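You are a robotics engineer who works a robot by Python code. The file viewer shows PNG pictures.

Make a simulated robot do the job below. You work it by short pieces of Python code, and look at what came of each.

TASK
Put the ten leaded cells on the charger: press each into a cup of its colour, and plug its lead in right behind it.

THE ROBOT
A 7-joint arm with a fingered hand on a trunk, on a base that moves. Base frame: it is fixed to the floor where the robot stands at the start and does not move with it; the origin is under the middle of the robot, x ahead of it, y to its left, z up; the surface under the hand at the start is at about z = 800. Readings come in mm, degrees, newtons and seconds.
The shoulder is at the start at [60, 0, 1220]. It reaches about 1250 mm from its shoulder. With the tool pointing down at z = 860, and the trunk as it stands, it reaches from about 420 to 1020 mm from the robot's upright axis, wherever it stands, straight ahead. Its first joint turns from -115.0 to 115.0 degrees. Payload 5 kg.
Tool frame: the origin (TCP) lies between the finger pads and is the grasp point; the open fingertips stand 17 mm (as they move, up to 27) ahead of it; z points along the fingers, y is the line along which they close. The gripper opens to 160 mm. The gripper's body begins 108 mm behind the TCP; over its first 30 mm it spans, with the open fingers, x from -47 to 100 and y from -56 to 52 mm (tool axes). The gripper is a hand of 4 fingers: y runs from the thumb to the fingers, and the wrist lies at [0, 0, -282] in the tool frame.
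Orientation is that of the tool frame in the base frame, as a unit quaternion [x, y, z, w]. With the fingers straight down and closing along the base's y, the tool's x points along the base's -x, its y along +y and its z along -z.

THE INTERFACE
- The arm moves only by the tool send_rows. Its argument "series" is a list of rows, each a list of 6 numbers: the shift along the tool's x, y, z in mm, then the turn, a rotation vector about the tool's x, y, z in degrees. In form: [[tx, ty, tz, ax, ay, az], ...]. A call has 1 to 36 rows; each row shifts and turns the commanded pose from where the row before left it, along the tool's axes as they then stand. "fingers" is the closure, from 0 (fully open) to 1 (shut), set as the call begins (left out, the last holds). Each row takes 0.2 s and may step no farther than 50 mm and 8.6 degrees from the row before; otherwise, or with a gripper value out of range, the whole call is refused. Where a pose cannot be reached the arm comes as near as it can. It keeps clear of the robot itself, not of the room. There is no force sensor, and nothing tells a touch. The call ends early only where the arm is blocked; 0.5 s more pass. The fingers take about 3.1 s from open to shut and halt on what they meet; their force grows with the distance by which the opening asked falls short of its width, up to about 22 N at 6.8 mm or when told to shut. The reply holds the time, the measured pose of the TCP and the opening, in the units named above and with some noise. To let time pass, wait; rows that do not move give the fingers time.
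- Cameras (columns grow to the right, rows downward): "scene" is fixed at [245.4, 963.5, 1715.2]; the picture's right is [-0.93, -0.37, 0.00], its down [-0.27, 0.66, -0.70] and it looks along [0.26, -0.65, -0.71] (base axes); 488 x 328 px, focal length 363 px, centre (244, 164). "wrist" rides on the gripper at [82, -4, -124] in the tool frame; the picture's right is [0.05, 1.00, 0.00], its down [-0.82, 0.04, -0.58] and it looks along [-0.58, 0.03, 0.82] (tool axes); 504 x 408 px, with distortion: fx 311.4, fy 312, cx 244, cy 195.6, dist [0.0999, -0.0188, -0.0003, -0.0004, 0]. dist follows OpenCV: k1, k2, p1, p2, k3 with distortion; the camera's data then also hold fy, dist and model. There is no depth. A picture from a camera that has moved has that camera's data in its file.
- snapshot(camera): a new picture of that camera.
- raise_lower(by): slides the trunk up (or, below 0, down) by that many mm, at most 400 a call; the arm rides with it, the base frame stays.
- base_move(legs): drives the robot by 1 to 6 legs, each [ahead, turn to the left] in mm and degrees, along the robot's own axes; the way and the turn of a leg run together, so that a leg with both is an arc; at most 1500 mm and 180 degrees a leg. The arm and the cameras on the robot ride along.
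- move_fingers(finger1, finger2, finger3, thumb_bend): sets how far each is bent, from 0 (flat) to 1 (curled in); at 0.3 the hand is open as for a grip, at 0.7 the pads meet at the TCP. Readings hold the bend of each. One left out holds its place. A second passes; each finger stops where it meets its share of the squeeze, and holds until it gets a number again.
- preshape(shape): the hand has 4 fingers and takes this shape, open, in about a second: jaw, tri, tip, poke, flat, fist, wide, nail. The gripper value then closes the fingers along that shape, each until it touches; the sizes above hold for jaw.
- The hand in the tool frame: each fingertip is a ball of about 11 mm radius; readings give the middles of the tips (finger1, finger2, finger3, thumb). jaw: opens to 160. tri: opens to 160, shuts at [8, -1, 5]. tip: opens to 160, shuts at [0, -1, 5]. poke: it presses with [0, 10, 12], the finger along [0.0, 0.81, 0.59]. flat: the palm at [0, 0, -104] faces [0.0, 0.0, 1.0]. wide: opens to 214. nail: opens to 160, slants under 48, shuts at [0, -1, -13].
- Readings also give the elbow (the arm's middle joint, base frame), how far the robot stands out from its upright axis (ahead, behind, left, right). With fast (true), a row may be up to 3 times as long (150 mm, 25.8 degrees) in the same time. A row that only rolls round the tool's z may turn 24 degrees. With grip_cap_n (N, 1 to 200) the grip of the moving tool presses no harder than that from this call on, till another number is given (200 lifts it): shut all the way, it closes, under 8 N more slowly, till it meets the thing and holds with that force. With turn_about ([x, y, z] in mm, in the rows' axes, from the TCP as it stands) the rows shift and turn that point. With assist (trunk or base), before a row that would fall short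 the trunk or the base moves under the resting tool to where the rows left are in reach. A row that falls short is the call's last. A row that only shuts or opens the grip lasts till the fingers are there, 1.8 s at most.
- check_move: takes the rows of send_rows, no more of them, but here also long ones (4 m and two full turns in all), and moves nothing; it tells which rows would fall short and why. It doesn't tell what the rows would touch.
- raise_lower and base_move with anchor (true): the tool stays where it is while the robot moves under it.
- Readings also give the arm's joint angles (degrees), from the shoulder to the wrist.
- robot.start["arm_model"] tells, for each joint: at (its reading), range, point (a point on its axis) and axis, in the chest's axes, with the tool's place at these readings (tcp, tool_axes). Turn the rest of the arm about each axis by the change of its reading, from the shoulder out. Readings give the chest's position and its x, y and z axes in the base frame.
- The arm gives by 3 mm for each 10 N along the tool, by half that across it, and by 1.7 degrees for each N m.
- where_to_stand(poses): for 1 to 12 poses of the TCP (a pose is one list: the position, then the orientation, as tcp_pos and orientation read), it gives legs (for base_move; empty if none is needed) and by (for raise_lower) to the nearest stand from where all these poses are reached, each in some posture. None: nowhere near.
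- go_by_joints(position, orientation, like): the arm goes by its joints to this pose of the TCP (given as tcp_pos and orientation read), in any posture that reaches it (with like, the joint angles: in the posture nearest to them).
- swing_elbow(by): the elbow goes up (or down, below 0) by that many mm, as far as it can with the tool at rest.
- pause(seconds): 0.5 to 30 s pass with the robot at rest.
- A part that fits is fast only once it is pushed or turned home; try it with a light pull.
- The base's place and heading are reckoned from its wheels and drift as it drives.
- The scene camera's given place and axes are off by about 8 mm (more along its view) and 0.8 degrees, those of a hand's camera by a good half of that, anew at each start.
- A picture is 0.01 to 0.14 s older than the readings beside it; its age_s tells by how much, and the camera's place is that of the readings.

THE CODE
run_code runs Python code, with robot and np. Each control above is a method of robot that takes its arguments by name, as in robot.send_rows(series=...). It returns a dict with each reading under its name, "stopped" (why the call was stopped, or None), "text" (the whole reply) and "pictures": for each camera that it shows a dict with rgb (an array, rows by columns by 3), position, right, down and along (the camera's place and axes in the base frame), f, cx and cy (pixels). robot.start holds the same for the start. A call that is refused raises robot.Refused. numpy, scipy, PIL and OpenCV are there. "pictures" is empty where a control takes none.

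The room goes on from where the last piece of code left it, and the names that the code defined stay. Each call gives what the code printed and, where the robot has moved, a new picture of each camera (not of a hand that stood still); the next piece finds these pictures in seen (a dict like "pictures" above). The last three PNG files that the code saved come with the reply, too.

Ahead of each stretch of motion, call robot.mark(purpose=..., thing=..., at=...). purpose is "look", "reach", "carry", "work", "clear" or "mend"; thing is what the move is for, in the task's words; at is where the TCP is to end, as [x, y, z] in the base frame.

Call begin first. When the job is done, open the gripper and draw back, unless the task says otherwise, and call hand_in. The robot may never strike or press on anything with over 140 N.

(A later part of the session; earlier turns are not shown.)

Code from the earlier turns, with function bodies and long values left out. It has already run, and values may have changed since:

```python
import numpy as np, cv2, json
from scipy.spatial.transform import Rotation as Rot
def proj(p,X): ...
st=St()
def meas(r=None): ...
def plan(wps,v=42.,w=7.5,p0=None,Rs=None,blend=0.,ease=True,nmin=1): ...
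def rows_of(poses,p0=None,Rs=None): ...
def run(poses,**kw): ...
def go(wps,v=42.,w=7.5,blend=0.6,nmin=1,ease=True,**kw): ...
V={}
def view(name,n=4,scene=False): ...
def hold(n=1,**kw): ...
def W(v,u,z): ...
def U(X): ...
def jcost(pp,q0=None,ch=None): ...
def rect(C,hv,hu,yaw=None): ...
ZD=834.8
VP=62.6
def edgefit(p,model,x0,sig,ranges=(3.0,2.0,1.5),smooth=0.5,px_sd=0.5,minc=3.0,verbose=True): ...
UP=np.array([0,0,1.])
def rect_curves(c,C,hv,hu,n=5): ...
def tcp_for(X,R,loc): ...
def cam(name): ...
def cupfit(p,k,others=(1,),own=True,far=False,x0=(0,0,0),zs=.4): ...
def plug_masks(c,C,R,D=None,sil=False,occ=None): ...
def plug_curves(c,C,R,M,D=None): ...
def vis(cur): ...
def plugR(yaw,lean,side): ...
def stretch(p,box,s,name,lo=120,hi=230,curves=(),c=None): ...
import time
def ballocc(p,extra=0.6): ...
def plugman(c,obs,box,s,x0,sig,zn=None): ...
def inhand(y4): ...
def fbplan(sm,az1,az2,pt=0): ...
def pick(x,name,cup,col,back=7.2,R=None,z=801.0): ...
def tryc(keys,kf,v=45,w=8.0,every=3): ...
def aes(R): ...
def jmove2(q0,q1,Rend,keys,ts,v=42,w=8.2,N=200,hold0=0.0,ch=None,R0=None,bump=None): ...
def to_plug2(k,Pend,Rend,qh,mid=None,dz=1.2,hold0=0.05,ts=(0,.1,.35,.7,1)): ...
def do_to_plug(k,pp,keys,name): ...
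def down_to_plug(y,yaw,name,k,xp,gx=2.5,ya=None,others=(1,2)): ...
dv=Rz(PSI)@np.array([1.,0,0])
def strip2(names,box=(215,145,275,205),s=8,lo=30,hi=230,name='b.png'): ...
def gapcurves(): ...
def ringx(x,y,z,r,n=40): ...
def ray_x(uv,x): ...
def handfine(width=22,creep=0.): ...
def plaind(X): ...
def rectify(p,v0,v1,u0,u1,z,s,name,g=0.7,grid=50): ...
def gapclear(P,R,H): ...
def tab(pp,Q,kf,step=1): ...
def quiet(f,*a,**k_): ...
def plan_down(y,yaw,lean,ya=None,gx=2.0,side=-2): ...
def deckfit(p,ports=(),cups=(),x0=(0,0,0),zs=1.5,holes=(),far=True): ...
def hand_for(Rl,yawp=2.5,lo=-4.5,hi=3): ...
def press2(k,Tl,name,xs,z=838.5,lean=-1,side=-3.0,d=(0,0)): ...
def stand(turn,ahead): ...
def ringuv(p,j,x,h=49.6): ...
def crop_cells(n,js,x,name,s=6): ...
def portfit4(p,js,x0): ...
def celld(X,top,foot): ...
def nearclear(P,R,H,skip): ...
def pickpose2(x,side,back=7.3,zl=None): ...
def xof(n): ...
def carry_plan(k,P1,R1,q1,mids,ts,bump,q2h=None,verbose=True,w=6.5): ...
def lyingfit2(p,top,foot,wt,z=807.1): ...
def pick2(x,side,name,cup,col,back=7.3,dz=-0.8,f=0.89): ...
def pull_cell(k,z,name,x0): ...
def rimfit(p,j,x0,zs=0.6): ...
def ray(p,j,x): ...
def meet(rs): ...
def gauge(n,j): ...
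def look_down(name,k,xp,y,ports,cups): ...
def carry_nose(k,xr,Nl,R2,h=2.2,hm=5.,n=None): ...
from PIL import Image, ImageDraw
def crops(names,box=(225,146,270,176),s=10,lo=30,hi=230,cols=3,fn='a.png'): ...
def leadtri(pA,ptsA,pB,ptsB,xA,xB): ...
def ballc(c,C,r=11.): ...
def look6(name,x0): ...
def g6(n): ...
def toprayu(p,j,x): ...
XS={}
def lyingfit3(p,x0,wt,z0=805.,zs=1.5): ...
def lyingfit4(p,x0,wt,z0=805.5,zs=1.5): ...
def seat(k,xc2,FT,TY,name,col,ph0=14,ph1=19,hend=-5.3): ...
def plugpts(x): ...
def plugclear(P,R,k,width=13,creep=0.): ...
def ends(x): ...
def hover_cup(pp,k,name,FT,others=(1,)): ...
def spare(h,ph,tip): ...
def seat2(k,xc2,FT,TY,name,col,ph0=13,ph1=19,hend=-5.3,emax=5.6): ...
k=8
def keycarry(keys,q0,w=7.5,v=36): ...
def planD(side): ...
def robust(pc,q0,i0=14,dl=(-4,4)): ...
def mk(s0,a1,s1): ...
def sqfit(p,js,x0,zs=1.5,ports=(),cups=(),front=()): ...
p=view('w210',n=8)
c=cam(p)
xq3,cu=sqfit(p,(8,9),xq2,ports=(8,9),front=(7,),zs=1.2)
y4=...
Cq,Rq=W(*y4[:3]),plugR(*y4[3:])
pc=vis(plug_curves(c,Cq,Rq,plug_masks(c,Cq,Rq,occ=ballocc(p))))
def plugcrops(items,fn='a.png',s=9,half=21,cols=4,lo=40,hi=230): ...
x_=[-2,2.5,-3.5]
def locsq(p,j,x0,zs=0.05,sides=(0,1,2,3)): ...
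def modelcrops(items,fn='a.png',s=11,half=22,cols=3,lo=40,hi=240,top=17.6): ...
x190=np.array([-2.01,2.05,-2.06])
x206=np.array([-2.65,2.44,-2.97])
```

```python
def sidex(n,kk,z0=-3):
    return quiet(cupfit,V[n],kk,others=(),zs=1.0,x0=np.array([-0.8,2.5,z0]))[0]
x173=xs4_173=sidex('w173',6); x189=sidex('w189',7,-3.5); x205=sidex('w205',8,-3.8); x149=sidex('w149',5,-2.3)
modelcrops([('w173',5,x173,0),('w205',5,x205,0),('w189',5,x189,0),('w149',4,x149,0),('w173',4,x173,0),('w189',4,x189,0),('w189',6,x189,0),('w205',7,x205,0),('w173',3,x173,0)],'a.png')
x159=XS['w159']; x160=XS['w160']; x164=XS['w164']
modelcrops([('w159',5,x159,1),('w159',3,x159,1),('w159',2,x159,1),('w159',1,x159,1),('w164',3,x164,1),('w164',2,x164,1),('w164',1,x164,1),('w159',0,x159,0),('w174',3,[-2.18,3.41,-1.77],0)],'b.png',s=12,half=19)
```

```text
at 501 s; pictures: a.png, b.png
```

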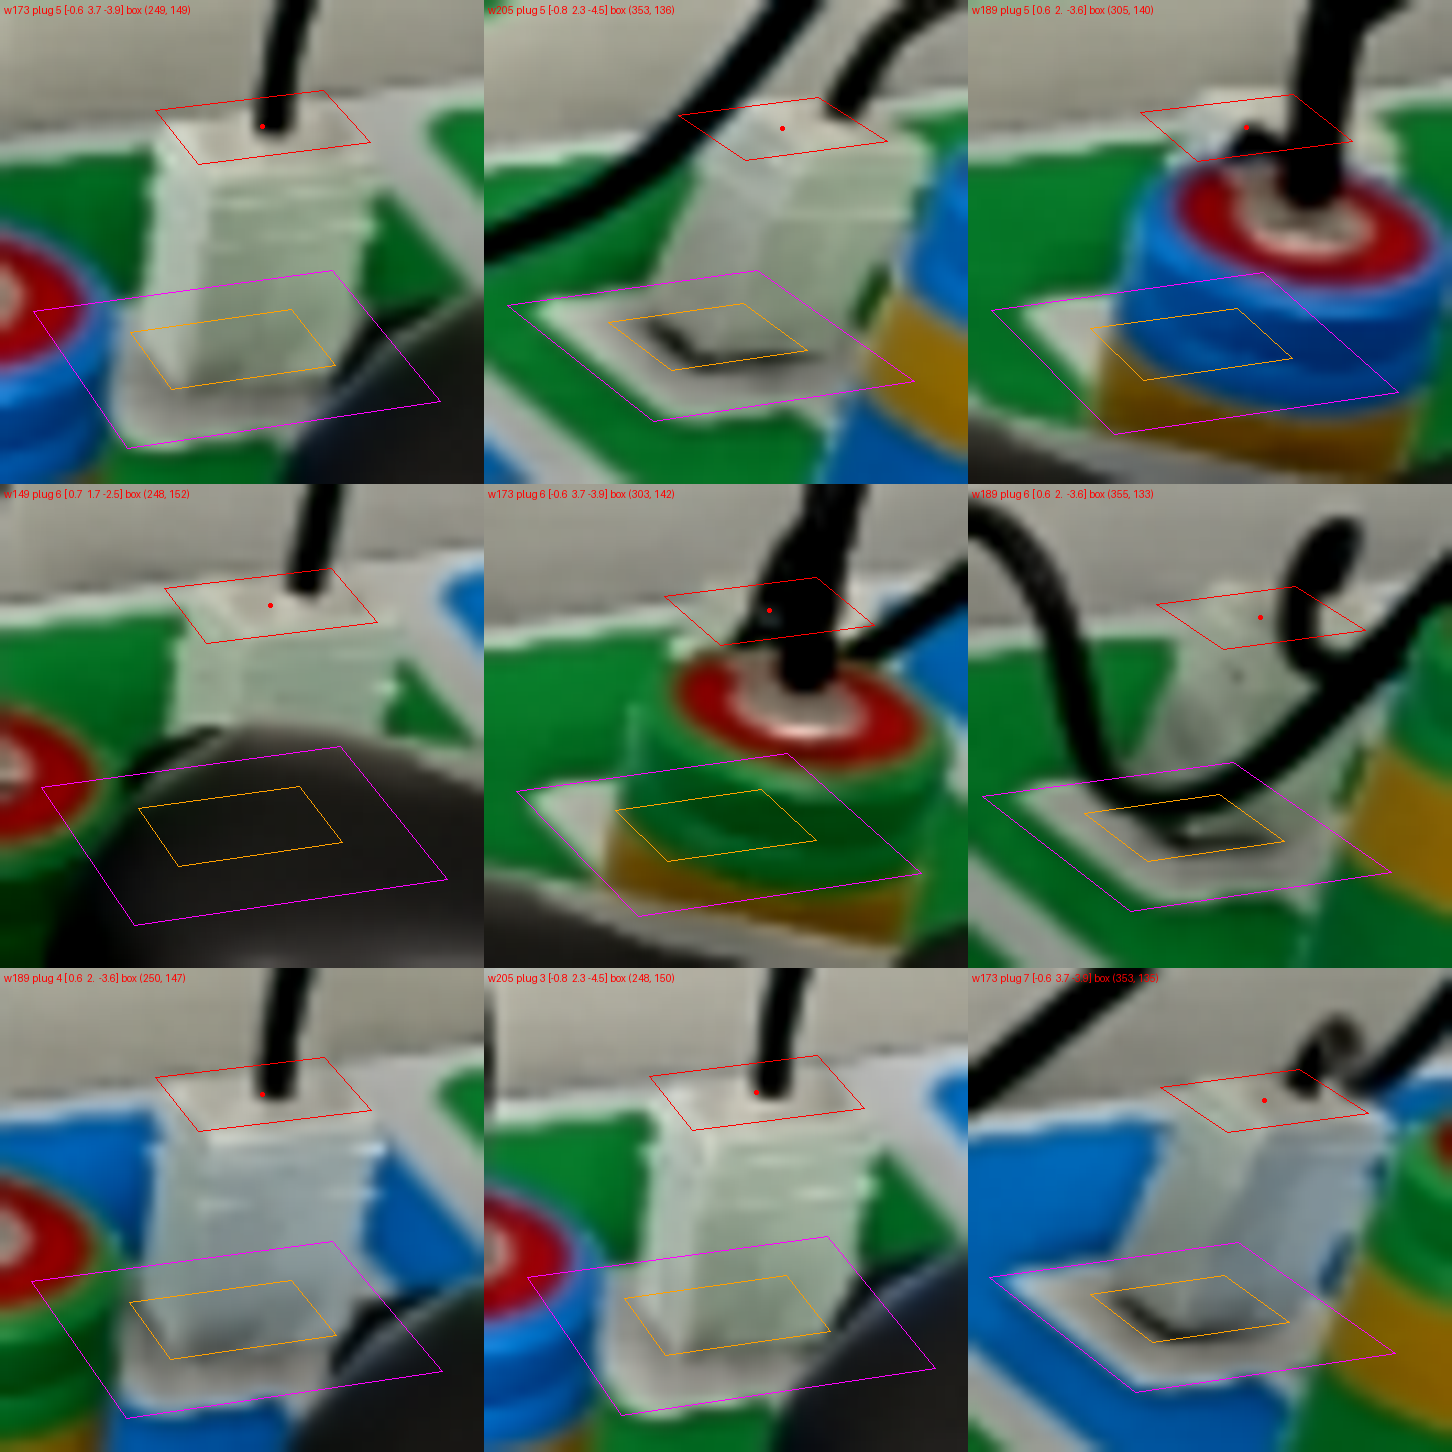

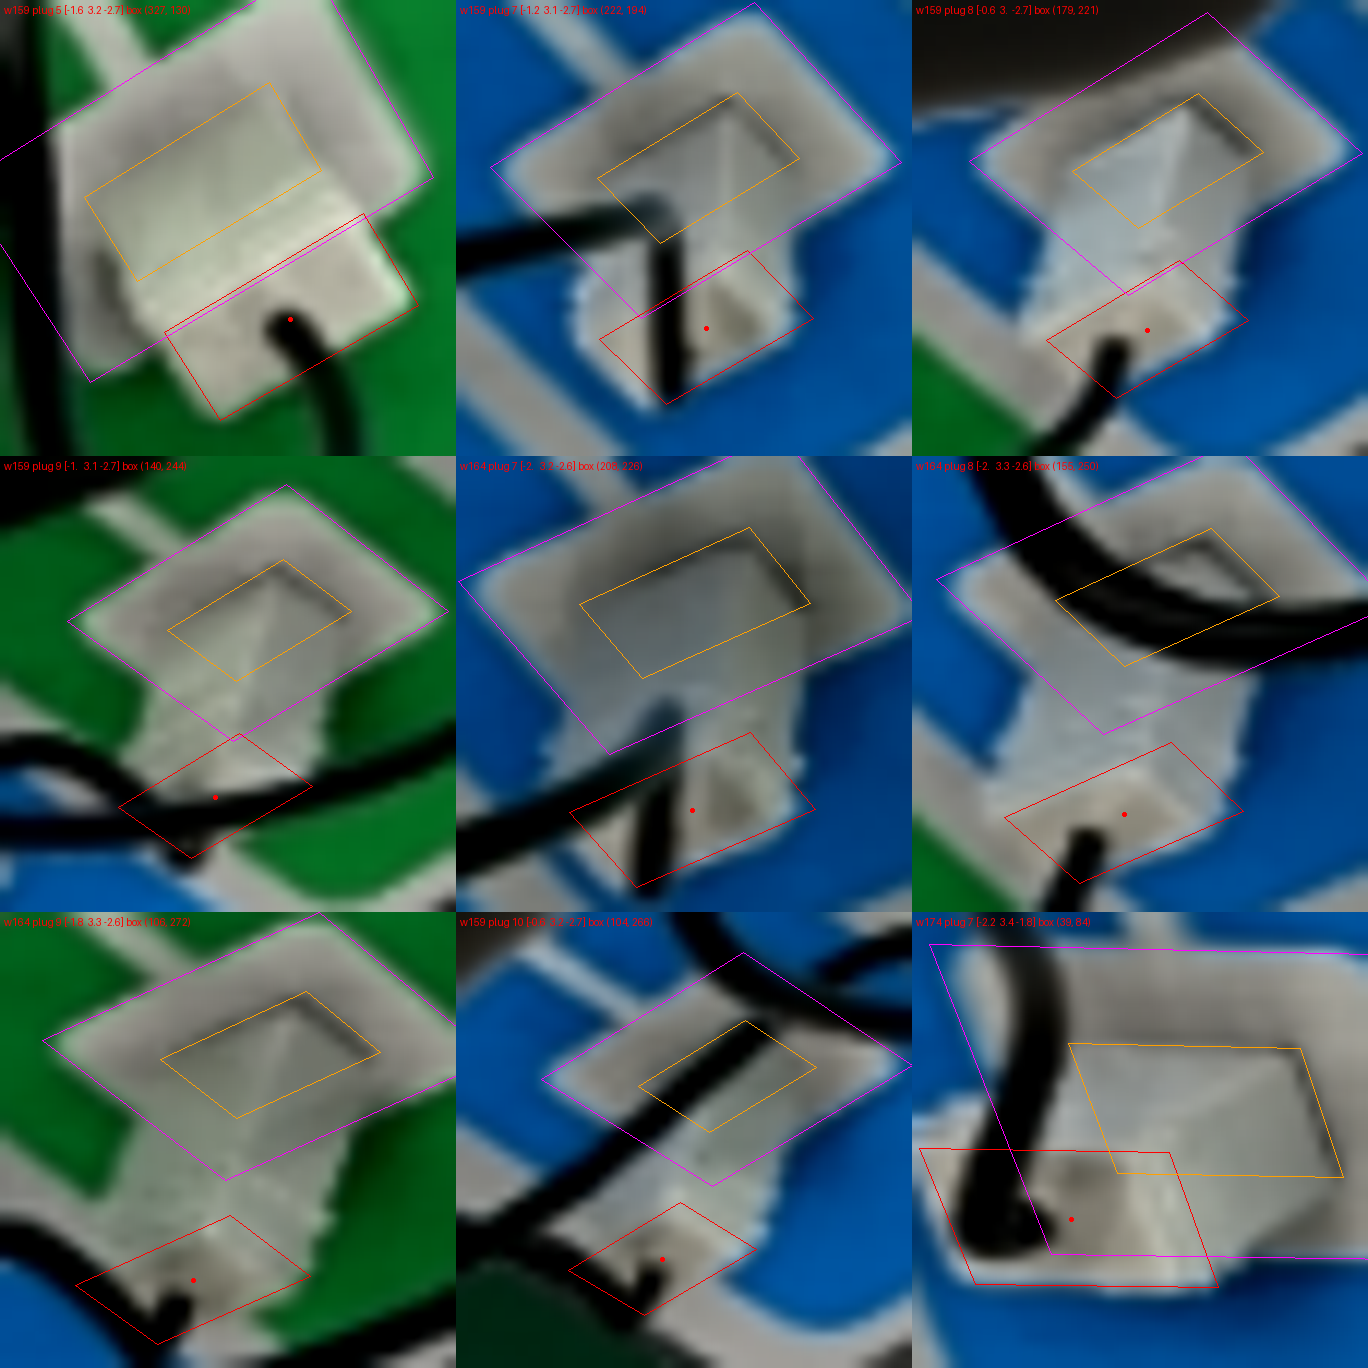

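```python
top=W(*y4[:3]); pp=[]
for G_,ln,sd in (((1.6,-2.2,-2.6),-23.5,-3.3),((1.7,-2.4,-3.2),-27,-3.6),((1.8,-2.4,-4.0),-30,-4)):
    R_=plugR(6.5,ln,sd); pp.append((tcp_for(top,R_,np.array(G_)),R_))
print(plugclear(*pp[-1],k,17,0),plugclear(*pp[-1],k,4,1),np.round(jcost(pp)[2][-1]))
robot.mark(purpose='reach',thing='plug of the cell in cup 2',at=[float(x) for x in pp[-1][0]])
run(pp); time.sleep(0.4)
p=view('w211',n=8); c=cam(p); print(st.last['fingertips'])
xq4,cu=sqfit(p,(8,9),xq3,ports=(8,9),front=(7,),zs=1.2)
y5=np.r_[y4[:3]+xq4-xq3,y4[3:]]
Cq,Rq=W(*y5[:3]),plugR(*y5[3:]); pc=vis(plug_curves(c,Cq,Rq,plug_masks(c,Cq,Rq,occ=ballocc(p))))
stretch(p,(210,145,280,205),14,'b.png',10,200,curves=pc,c=c)
print('top in tool',st.R.T@(Cq-st.p))
```

```text
{'deck': 18.1, 'plugs': 5.5, 'cells': 31.2, 'cups': 28.0, 'arcs': 16.6, 'sign': 65.8} {'deck': 0.3, 'plugs': 6.6, 'cells': 26.6, 'cups': 14.1, 'arcs': 16.6, 'sign': 66.8} [ 12.  57. -27.  99.  12.   5. -49.]
t 502.3 stop None tcp [815.5 594.  854.9] err [0.55 0.43 3.76] rot err [-0.31  0.24 -0.09] w 17.1 J [12.5, 56.8, -26.3, 98.7, 12.0, 5.0, -49.7]
[[29.9, 122.0, -13.1], [0.3, 18.3, -11.4], [-30.1, 123.5, -15.0], [0.2, -20.2, -13.9]]
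fit [-3.11  1.96 -3.26] sd [0.41 0.15 0.3 ] rms 0.59 n 57 / 90
top in tool [ 2.6  -2.72 -3.64]
at 502 s; pictures: scene, wrist, b.png
```

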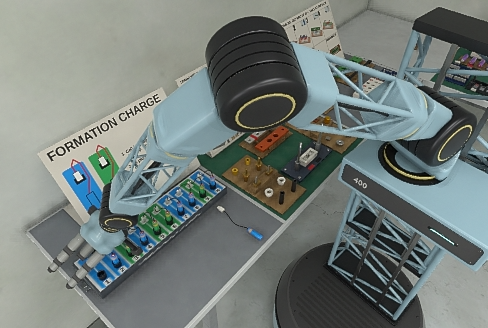

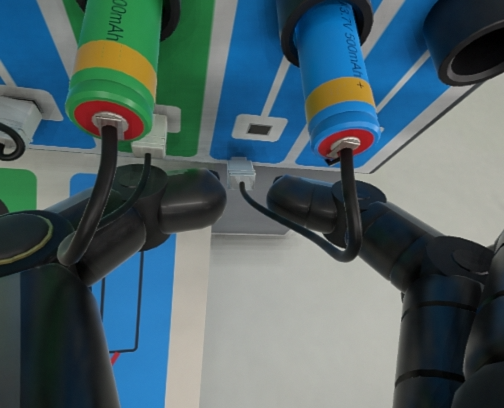

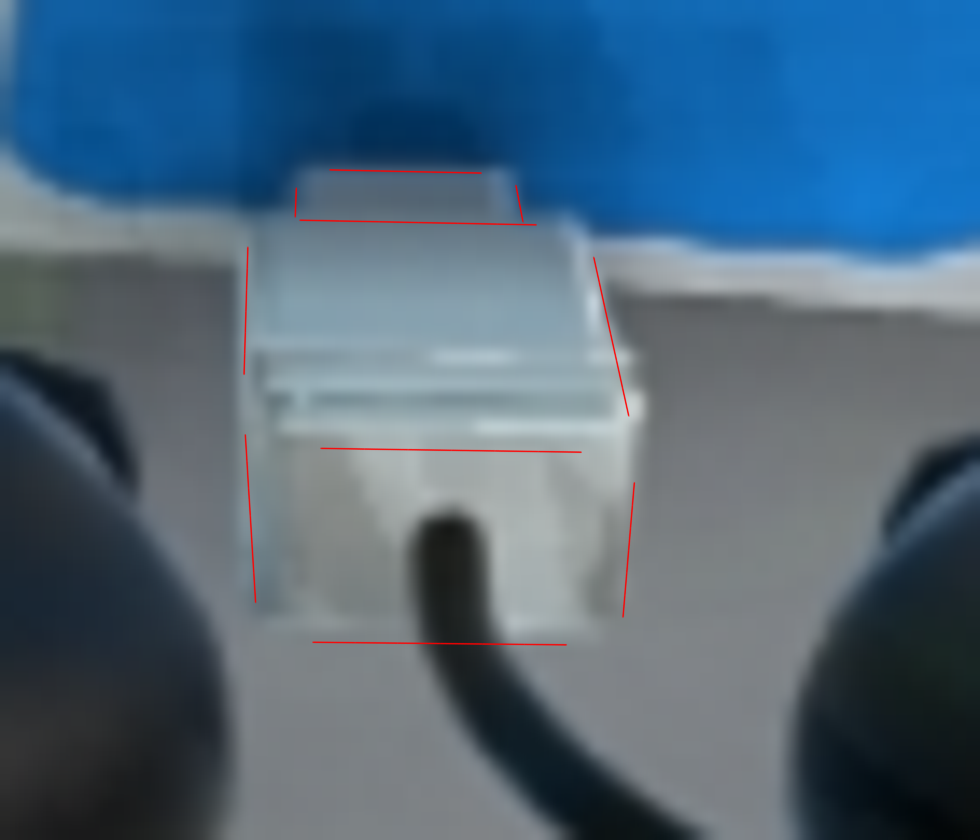

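```python
tgt=st.p+st.R@np.array([1.1,-0.7,1.0])
go([(tgt,st.R)],v=2.6,ease=False)
hold(1,fingers=1.0,grip_cap_n=5); time.sleep(0.3)
p=view('w212',n=8); c=cam(p); print(st.last['fingertips'])
xr,cu=sqfit(p,(8,9),xq4,ports=(8,9),zs=1.2); y3=np.r_[y5[:3]+xr-xq4,y5[3:]]
stretch(p,(215,145,275,205),16,'a.png',10,200)
```

```text
t 502.8 stop None tcp [815.8 594.4 851.8] err [1.39 1.36 2.11] rot err [-0.34  0.24 -0.2 ] w 17.1 J [12.5, 57.0, -26.3, 98.8, 12.0, 4.9, -49.6]
t 504.3 stop None tcp [815.8 594.5 852. ] err [1.39 1.46 2.31] rot err [-0.35  0.13 -0.2 ] w 1.3 J [12.5, 57.0, -26.3, 98.8, 12.0, 4.8, -49.7]
[[29.8, 113.2, -4.8], [0.6, 10.7, -10.1], [-30.9, 113.0, -6.0], [0.6, -15.5, -13.1]]
fit [-2.97  2.03 -2.76] sd [0.44 0.17 0.32] rms 0.63 n 55 / 80
at 504 s; pictures: scene, wrist, a.png
```

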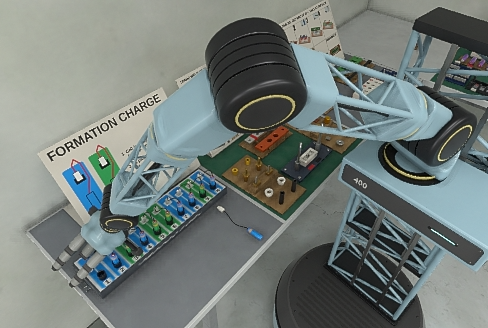

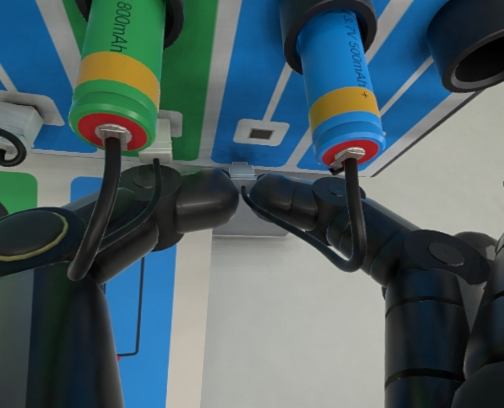

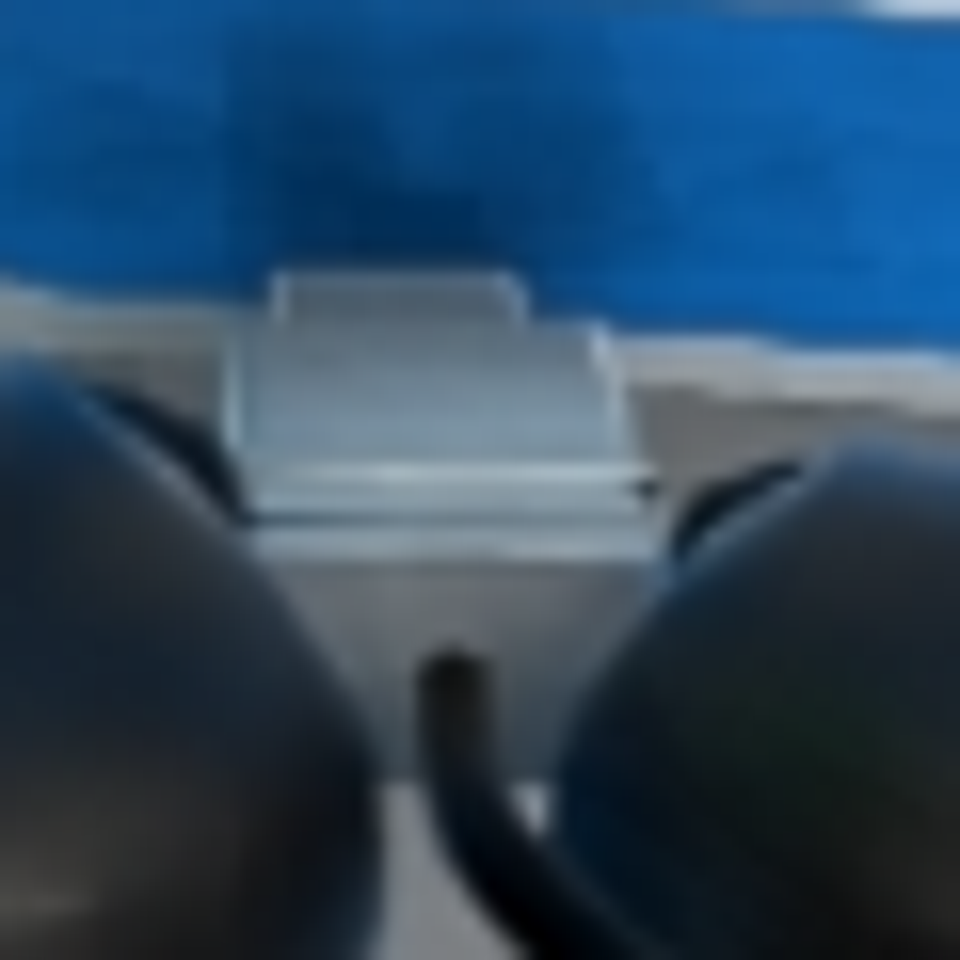

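```python
y4=plugman(c,{'noseL':(274,268),'noseR':(522,274),'shL':(222,318),'shR':(608,326),'tfR':(660,562),'tf':(None,560),'tb':(None,782),'lead':(453,678)},(215,145),16,y3,[2,2,1.5,6,8,6],zn=(ZD+xr[2],0.6))
Nl,Tl,Rl=inhand(y4); print(Nl,Tl,np.degrees(Rot.from_matrix(Rl).as_rotvec()))
Cq,Rq=W(*y4[:3]),plugR(*y4[3:])
stretch(p,(215,145,275,205),16,'b.png',10,200,curves=vis(plug_curves(c,Cq,Rq,plug_masks(c,Cq,Rq,occ=ballocc(p)))),c=c)
print(U(st.p+st.R@Nl)-xr-[VP,46*k+.35,ZD])
crops(['w176','w192','w212','w181','w197','w157'],box=(215,150,280,205),s=7,cols=3,lo=0,hi=170)
```

```text
[ 72.71 363.92 852.53   6.61 -36.71  -0.48] [ 0.3  0.2  0.  -0.1 -0.1  0.1 -0.3 -0.2  0.8  0.1  0.1  0.6 -0.8 -0.6 -0.   0.1 -0.  -0.5  0.  -0.4  0. ]
[-1.39 -3.52 19.26] [ 1.38 -2.1  -4.24] [ 3.45 -6.7  -0.36]
[27.13 -4.63  1.49]
at 504 s; pictures: b.png, a.png
```

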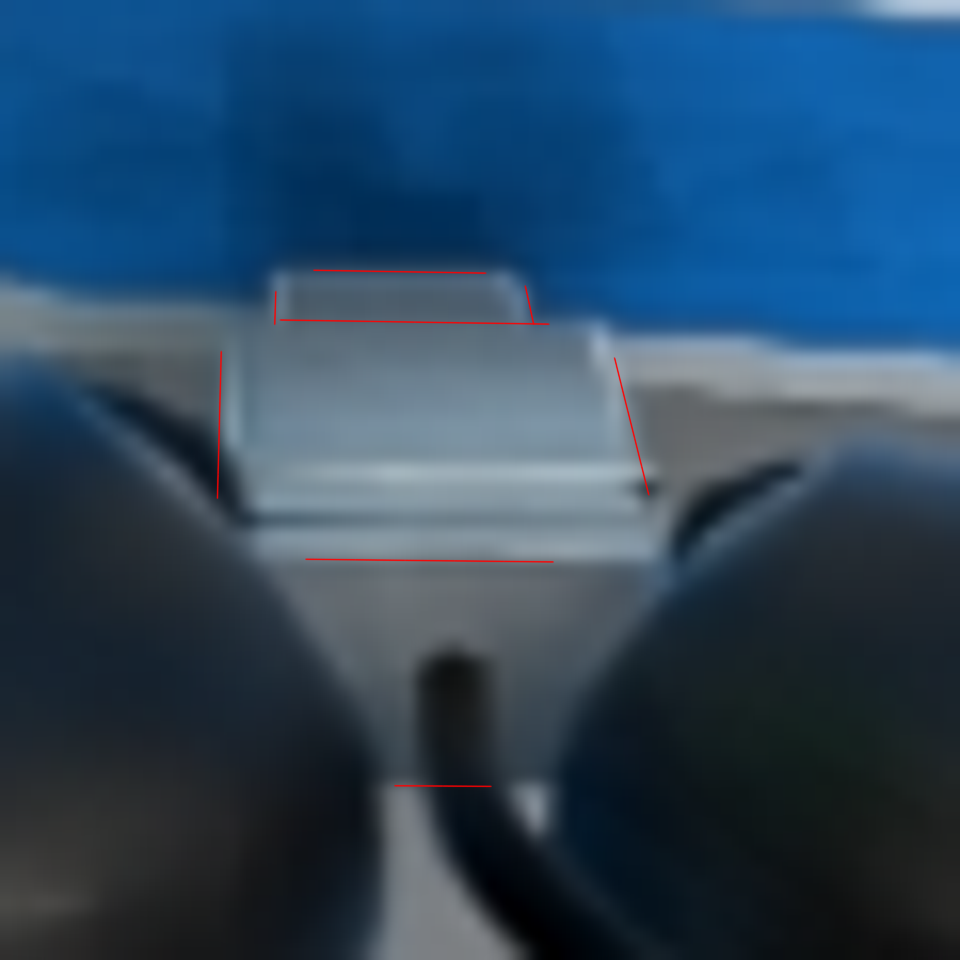

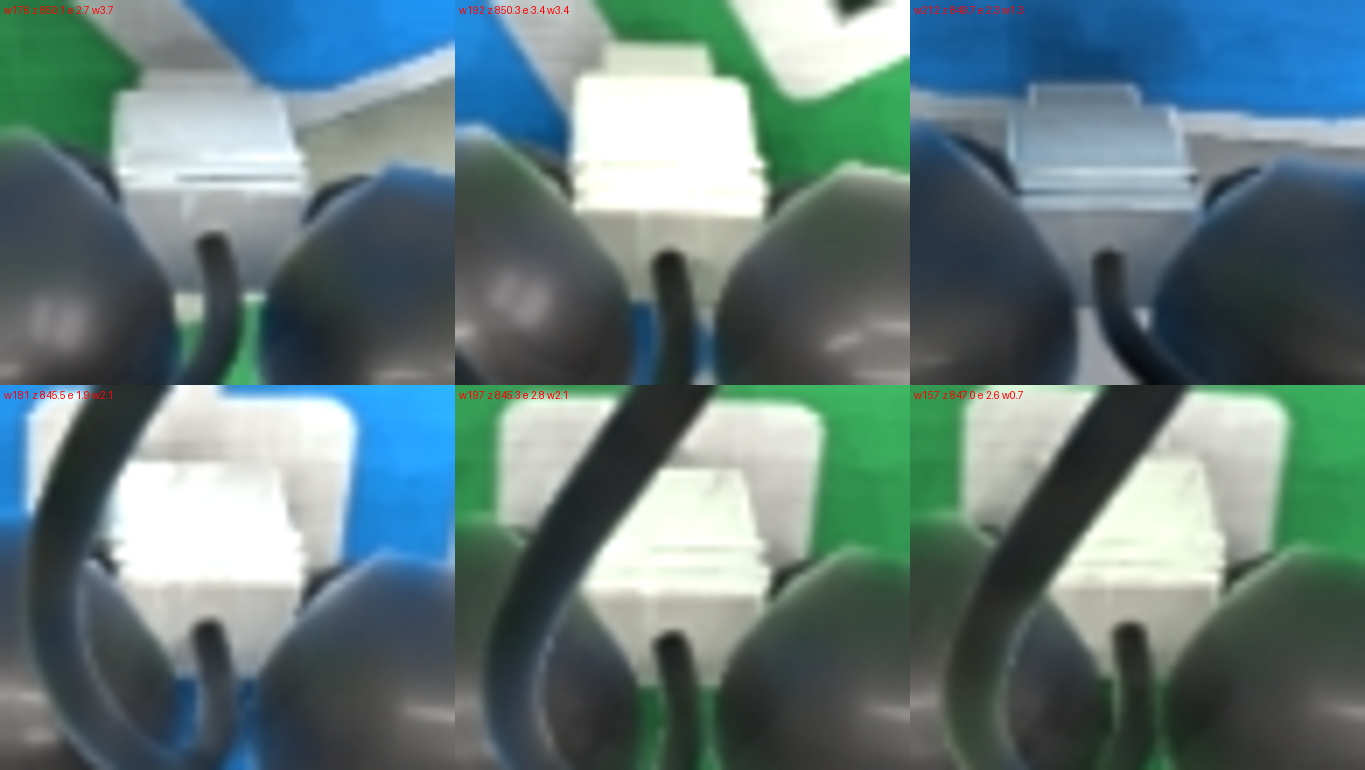

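```python
R2=hand_for(Rl,yawp=0.8,hi=5.5)
xr2=np.array([-2.2,2.3,-3.6])
pp=carry_nose(k,xr2,Nl,R2,h=3.0,hm=6.5,n=9)
print(max(np.linalg.norm(r[3:]) for r in rows_of(pp)),[plugclear(P,R,k,4,1) for P,R in pp][-1],np.round(jcost(pp)[2][-1]))
assert 'every row is in reach' in robot.check_move(series=rows_of(pp))['text']
robot.mark(purpose='carry',thing='plug of the cell in cup 2, to its port',at=[float(x) for x in pp[-1][0]])
run(pp); time.sleep(0.5)
def look_nose2(name,k,xr,Tl,Rl,Nl,js,ports,cups,front):
    p=view(name,n=8); c=cam(p)
    xs,cu=sqfit(p,js,xr,ports=ports,cups=cups,front=front,zs=1.2); Cq,Rq=st.p+st.R@Tl,st.R@Rl
    stretch(p,(215,145,275,205),16,'b.png',30,230,curves=vis(plug_curves(c,Cq,Rq,plug_masks(c,Cq,Rq,occ=ballocc(p))))+[rect(W(*(xs+[VP,46*k+.15,ZD])),3.5,5.1)],c=c); stretch(p,(215,145,275,205),16,'a.png',30,230)
    print('nose rel port',U(st.p+st.R@Nl)-xs-[VP,46*k+.15,ZD],st.last['fingertips']); return xs
xs=look_nose2('w213',k,xr2,Tl,Rl,Nl,(9,),(9,),(9,),(8,7,6))
```

```text
hand yaw,lean,-side [0.64 6.71 3.45]
7.449220868413517 {'deck': 16.9, 'plugs': 12.2, 'cells': 45.3, 'cups': 34.0, 'arcs': 53.3, 'sign': 76.9} [ 35.  59.  -6.  78.  16.  46. -58.]
t 506.5 stop None tcp [803.1 605.2 856.9] err [0.8  1.53 3.22] rot err [ 0.05  0.25 -0.2 ] w 1.2 J [34.2, 59.2, -7.8, 77.3, 18.1, 46.9, -58.7]
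fit [-1.46  3.59 -5.82] sd [0.06 0.11 0.2 ] rms 0.54 n 80 / 102
nose rel port [-0.74 -1.09  5.22] [[30.7, 99.8, 2.0], [0.6, 11.4, -10.8], [-30.4, 99.8, 2.3], [0.6, -15.5, -13.1]]
at 507 s; pictures: scene, wrist, b.png, a.png
```

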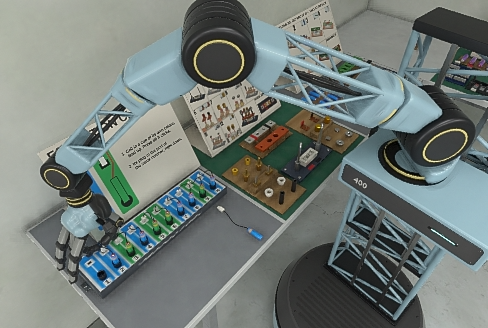

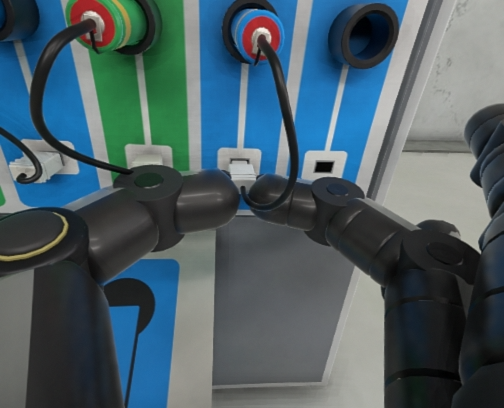

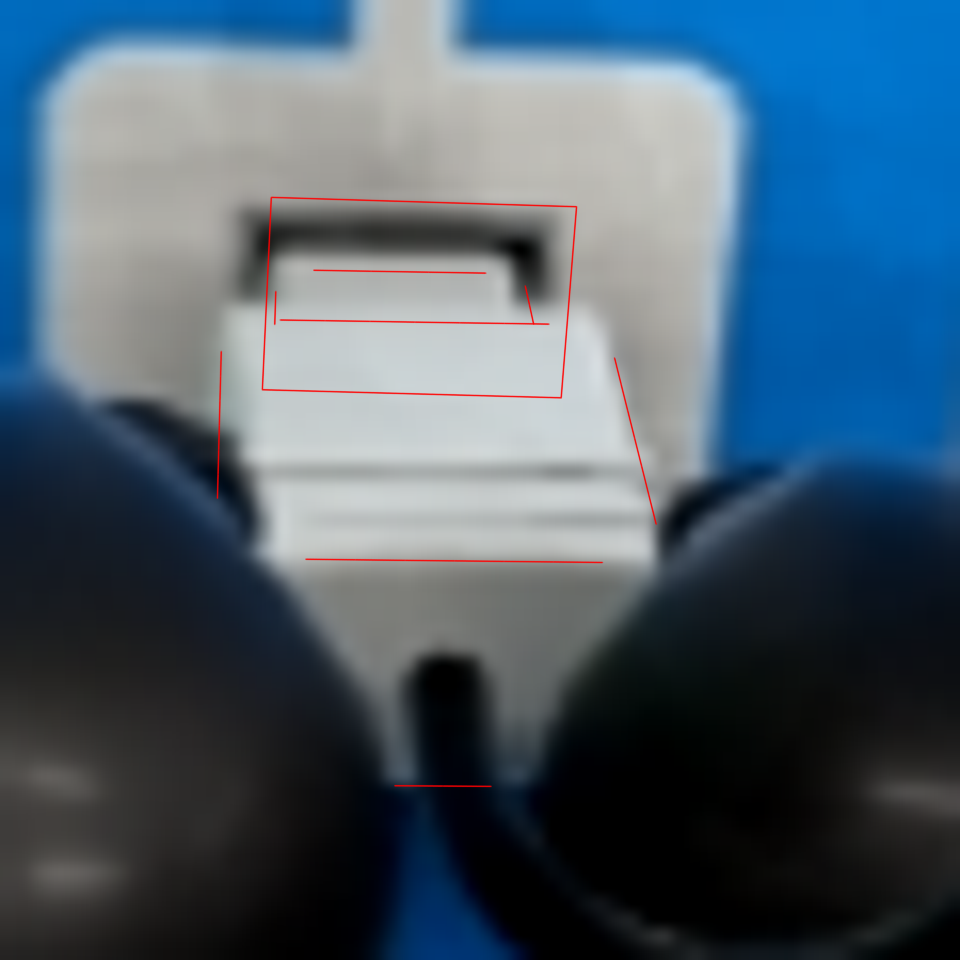

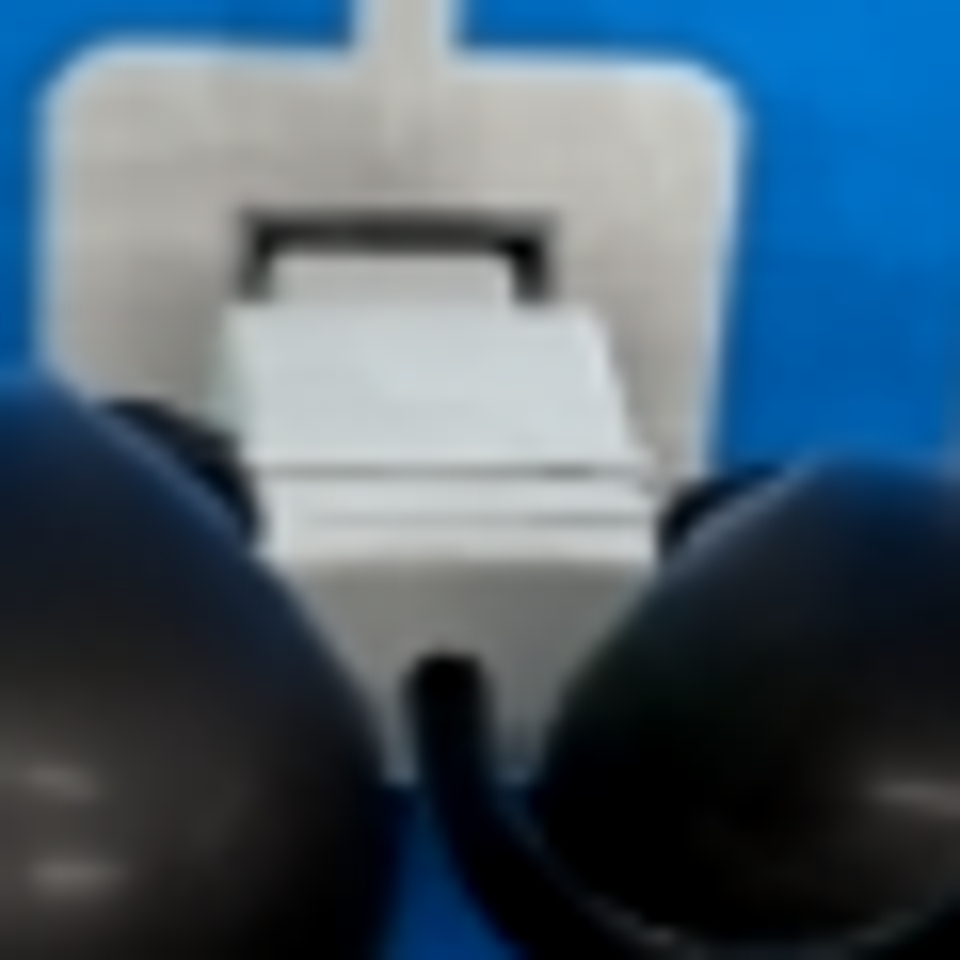

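```python
def ownfit(p,k,x0,zs=1.2,others=(),lefts=()):
    c=cam(p)
    def ln(x,j,a,b,n=8): return (c,np.array([W(*(x+[VP+a[0]+(b[0]-a[0])*t,46*j+a[1]+(b[1]-a[1])*t,ZD])) for t in np.linspace(0,1,n)]),None,None)
    def m(x):
        out=[ln(x,k,(-8.6,-8),(-8.6,-3.5),5),ln(x,k,(-8.6,3.5),(-8.6,8),5),ln(x,k,(-6,-11.3),(1,-11.3)),ln(x,k,(-6,11.3),(2,11.3))]
        for j in others: out+=rect_curves(c,W(*(x+[VP,46*j,ZD])),3.3,4.85)+rect_curves(c,W(*(x+[VP,46*j,ZD])),8.6,11.3)
        for j in lefts: out+=[ln(x,j,(-8.6,-8),(-8.6,8)),ln(x,j,(-6,11.3),(0,11.3))]
        return out
    x=edgefit(p,m,x0,[2,2,zs],ranges=(3,2,1.5)); return x,[X for _,X,_,_ in m(x)]
p=V['w213']; c=cam(p)
xa,cu=ownfit(p,k,xr2,others=(9,)); xb,cu2=ownfit(p,k,xr2,others=(9,),lefts=(7,)); xc_,cu3=ownfit(p,k,xr2,lefts=(7,6))
stretch(p,(20,130,360,200),4,'b.png',0,250,curves=cu2,c=c)
for xs in (xa,xb,xc_):
    y4=plugman(c,{'noseL':(272,250),'noseR':(512,257),'shL':(228,303),'shR':(598,312),'tfR':(660,566),'tf':(None,563),'tb':(None,785),'lead':(445,682)},(215,145),16,np.r_[U(st.p+st.R@Tl),0.8,0,0],[1,1,0.4,5,5,5])
    print(U(plugpts(y4)['nc'])-xs-[VP,46*k,ZD])
Nl,Tl,Rl=inhand(y4); print(Nl,Tl,np.degrees(Rot.from_matrix(Rl).as_rotvec()))
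```

```text
fit [-2.71  2.27 -2.6 ] sd [0.14 0.09 0.3 ] rms 0.48 n 59 / 66
fit [-2.47  2.51 -3.35] sd [0.11 0.07 0.24] rms 0.46 n 72 / 82
fit [-2.09  2.53 -4.56] sd [0.13 0.06 0.3 ] rms 0.33 n 49 / 58
[ 60.02 370.55 857.81   0.23   0.6    0.28] [-0.2 -0.   0.9 -0.2 -1.6  0.3  0.6  0.2  0.4  0.3  0.2  0.1 -0.1 -0.9  0.1 -0.1 -0.2 -0.1  0.1  0.1]
[-0.12  0.16  1.91]
[ 60.02 370.55 857.81   0.23   0.6    0.28] [-0.2 -0.   0.9 -0.2 -1.6  0.3  0.6  0.2  0.4  0.3  0.2  0.1 -0.1 -0.9  0.1 -0.1 -0.2 -0.1  0.1  0.1]
[-0.37 -0.08  2.66]
[ 60.02 370.55 857.81   0.23   0.6    0.28] [-0.2 -0.   0.9 -0.2 -1.6  0.3  0.6  0.2  0.4  0.3  0.2  0.1 -0.1 -0.9  0.1 -0.1 -0.2 -0.1  0.1  0.1]
[-0.74 -0.1   3.87]
[-0.77 -3.74 19.39] [ 1.26 -2.2  -4.17] [ 3.71 -4.91  0.28]
at 507 s; pictures: b.png
```

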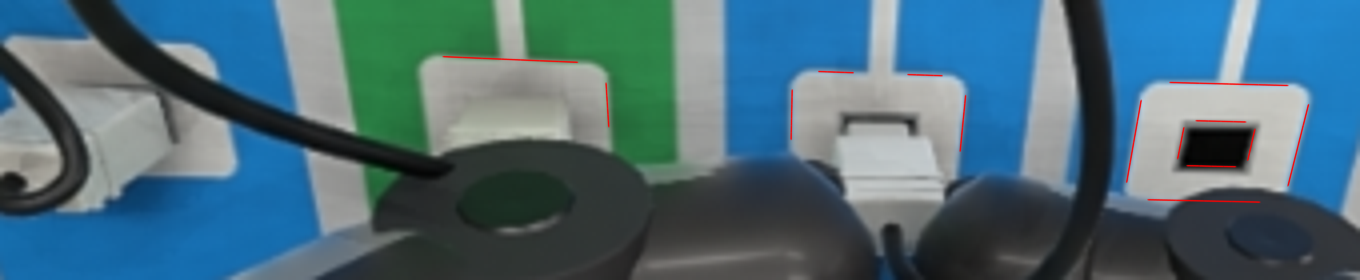

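```python
def look_nose3(name,k,xr,others=(),lefts=()):
    p=view(name,n=8); c=cam(p)
    xs,cu=ownfit(p,k,xr,others=others,lefts=lefts,zs=1.5); Cq,Rq=st.p+st.R@Tl,st.R@Rl
    stretch(p,(212,145,272,205),16,'a.png',30,230,curves=vis(plug_curves(c,Cq,Rq,plug_masks(c,Cq,Rq,occ=ballocc(p))))+[rect(W(*(xs+[VP,46*k,ZD])),3.5,5.1)],c=c)
    print('nose rel port',U(st.p+st.R@Nl)-xs-[VP,46*k,ZD],st.last['fingertips'],U(meas()[0])-U(st.p)); return xs
d=dv*0.2
robot.mark(purpose='work',thing='plug into port 2',at=[float(x) for x in st.p-UP*10])
run([(st.p+d-UP*0.9,st.R),(st.p+d-UP*2.5,st.R)]); time.sleep(0.4)
xs=look_nose3('w214',k,xb,others=(9,),lefts=(7,))
```

```text
t 507.2 stop None tcp [803.1 604.7 855.7] err [0.61 1.09 4.52] rot err [ 0.03  0.14 -0.21] w 1.2 J [34.2, 59.4, -7.8, 77.2, 18.2, 46.8, -58.7]
fit [-2.5   2.41 -3.52] sd [0.12 0.08 0.25] rms 0.54 n 75 / 82
nose rel port [-0.13  0.03  0.33] [[30.7, 99.8, 2.0], [0.6, 11.4, -10.8], [-30.4, 99.8, 2.3], [0.6, -15.5, -13.1]] [0.24 1.23 4.52]
at 507 s; pictures: scene, wrist, a.png
```

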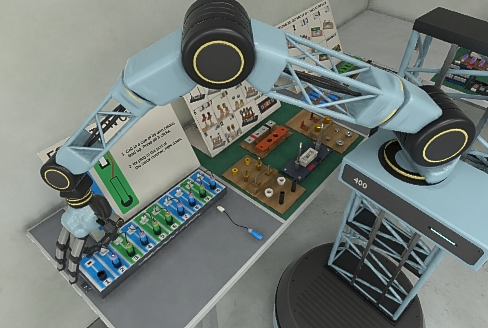

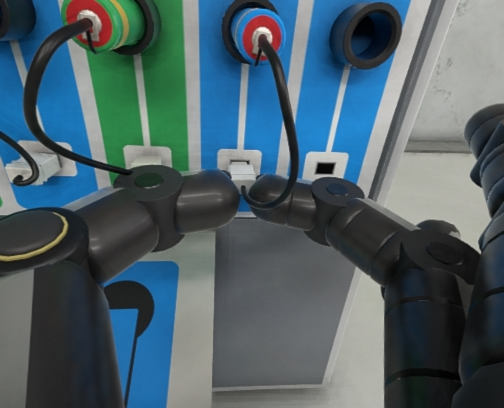

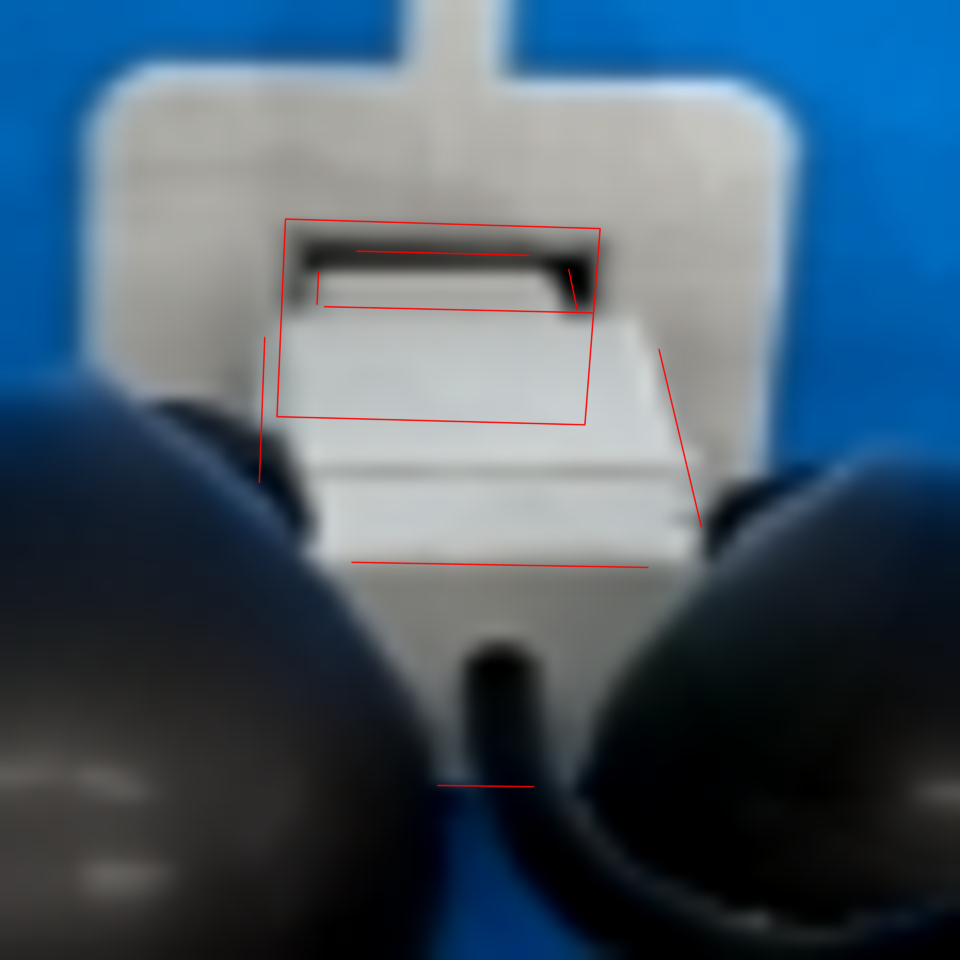

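```python
import inspect
print(k, xs, st.p, U(st.p), Nl, Tl)
```

```text
8 [-2.5   2.41 -3.52] [802.49 603.61 851.18] [ 61.05 373.01 851.18] [-0.77 -3.74 19.39] [ 1.26 -2.2  -4.17]
at 507 s; pictures: none, as the robot has not moved
```

```python
xs=look_nose3('w215',k,xs,others=(9,),lefts=(7,))
print(xs)
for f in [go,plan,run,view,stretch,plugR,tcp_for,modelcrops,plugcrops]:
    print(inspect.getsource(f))
from PIL import Image
Image.fromarray(V['w215']['rgb']).resize((1008,816),Image.LANCZOS).save('b.png')
```

```text
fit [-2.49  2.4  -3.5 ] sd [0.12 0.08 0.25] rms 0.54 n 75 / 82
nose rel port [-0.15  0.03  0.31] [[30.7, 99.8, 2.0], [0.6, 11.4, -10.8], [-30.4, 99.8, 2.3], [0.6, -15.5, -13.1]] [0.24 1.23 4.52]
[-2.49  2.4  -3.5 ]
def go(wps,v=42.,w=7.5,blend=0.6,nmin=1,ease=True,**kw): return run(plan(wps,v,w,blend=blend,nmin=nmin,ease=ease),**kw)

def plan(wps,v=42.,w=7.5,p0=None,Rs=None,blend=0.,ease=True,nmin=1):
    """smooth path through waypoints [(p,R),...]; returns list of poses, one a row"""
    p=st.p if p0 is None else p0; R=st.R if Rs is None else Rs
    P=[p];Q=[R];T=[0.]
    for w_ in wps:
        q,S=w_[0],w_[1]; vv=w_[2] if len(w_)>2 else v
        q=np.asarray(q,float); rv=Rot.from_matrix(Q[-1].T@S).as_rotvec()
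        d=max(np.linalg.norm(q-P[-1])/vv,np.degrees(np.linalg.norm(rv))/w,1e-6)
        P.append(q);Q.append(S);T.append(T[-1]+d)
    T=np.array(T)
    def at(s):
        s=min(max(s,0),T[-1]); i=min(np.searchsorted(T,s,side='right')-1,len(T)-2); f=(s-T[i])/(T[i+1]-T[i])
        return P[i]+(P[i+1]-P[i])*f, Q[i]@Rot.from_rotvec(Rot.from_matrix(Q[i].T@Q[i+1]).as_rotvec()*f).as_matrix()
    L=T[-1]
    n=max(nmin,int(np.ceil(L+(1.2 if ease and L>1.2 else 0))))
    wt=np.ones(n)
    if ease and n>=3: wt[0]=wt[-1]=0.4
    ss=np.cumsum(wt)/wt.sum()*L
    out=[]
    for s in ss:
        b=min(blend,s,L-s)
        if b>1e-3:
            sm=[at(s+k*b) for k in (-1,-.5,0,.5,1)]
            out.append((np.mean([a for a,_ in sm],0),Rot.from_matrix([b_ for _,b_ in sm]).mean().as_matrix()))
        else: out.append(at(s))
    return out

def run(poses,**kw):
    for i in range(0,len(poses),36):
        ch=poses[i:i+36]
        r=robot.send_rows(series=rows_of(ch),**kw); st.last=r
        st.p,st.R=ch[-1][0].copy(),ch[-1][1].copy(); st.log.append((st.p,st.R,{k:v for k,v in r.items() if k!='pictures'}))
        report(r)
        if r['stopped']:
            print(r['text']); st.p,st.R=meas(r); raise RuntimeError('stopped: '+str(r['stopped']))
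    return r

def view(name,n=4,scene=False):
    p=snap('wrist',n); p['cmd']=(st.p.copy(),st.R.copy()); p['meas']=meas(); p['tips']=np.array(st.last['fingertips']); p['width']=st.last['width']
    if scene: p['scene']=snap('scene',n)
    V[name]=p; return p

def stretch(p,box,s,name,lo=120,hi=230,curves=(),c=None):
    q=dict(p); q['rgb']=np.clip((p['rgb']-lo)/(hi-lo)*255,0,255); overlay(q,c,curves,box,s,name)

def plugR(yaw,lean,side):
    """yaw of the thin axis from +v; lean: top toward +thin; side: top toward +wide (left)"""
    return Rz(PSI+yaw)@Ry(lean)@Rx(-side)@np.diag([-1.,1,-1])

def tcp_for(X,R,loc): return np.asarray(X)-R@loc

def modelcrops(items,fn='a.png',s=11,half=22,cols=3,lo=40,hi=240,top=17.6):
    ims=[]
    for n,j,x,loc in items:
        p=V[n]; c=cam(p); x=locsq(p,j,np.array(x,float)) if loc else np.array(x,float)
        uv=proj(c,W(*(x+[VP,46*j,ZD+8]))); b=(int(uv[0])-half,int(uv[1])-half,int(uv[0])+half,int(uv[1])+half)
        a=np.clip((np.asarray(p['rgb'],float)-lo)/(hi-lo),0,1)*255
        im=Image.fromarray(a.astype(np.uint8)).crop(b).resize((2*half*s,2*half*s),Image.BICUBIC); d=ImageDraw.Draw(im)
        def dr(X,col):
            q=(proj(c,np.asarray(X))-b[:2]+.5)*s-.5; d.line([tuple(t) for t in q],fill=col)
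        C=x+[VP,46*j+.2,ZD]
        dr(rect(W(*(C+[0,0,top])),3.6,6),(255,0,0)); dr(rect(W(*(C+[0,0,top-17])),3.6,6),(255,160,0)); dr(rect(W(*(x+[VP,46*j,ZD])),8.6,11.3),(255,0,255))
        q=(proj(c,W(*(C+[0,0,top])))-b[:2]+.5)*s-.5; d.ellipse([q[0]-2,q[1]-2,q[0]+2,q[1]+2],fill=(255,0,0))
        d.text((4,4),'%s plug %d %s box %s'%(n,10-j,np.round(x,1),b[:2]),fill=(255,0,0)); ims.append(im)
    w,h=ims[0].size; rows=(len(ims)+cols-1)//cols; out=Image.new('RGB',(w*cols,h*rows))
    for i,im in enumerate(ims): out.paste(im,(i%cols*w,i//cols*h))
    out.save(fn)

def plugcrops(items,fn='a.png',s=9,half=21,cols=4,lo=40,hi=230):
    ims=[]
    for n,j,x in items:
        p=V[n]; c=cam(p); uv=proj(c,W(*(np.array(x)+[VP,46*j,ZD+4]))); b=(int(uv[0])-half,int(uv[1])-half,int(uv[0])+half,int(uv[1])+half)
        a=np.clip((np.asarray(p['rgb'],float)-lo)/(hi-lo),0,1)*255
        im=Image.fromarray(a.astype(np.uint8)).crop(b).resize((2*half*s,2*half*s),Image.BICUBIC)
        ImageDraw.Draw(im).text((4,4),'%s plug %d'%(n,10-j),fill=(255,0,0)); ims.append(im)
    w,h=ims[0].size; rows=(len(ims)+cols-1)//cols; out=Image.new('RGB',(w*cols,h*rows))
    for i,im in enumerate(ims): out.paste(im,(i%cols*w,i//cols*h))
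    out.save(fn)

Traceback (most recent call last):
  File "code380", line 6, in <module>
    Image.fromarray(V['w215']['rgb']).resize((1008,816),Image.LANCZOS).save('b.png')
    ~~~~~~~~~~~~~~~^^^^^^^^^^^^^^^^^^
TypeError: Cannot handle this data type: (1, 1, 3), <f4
at 507 s; pictures: a.png
```

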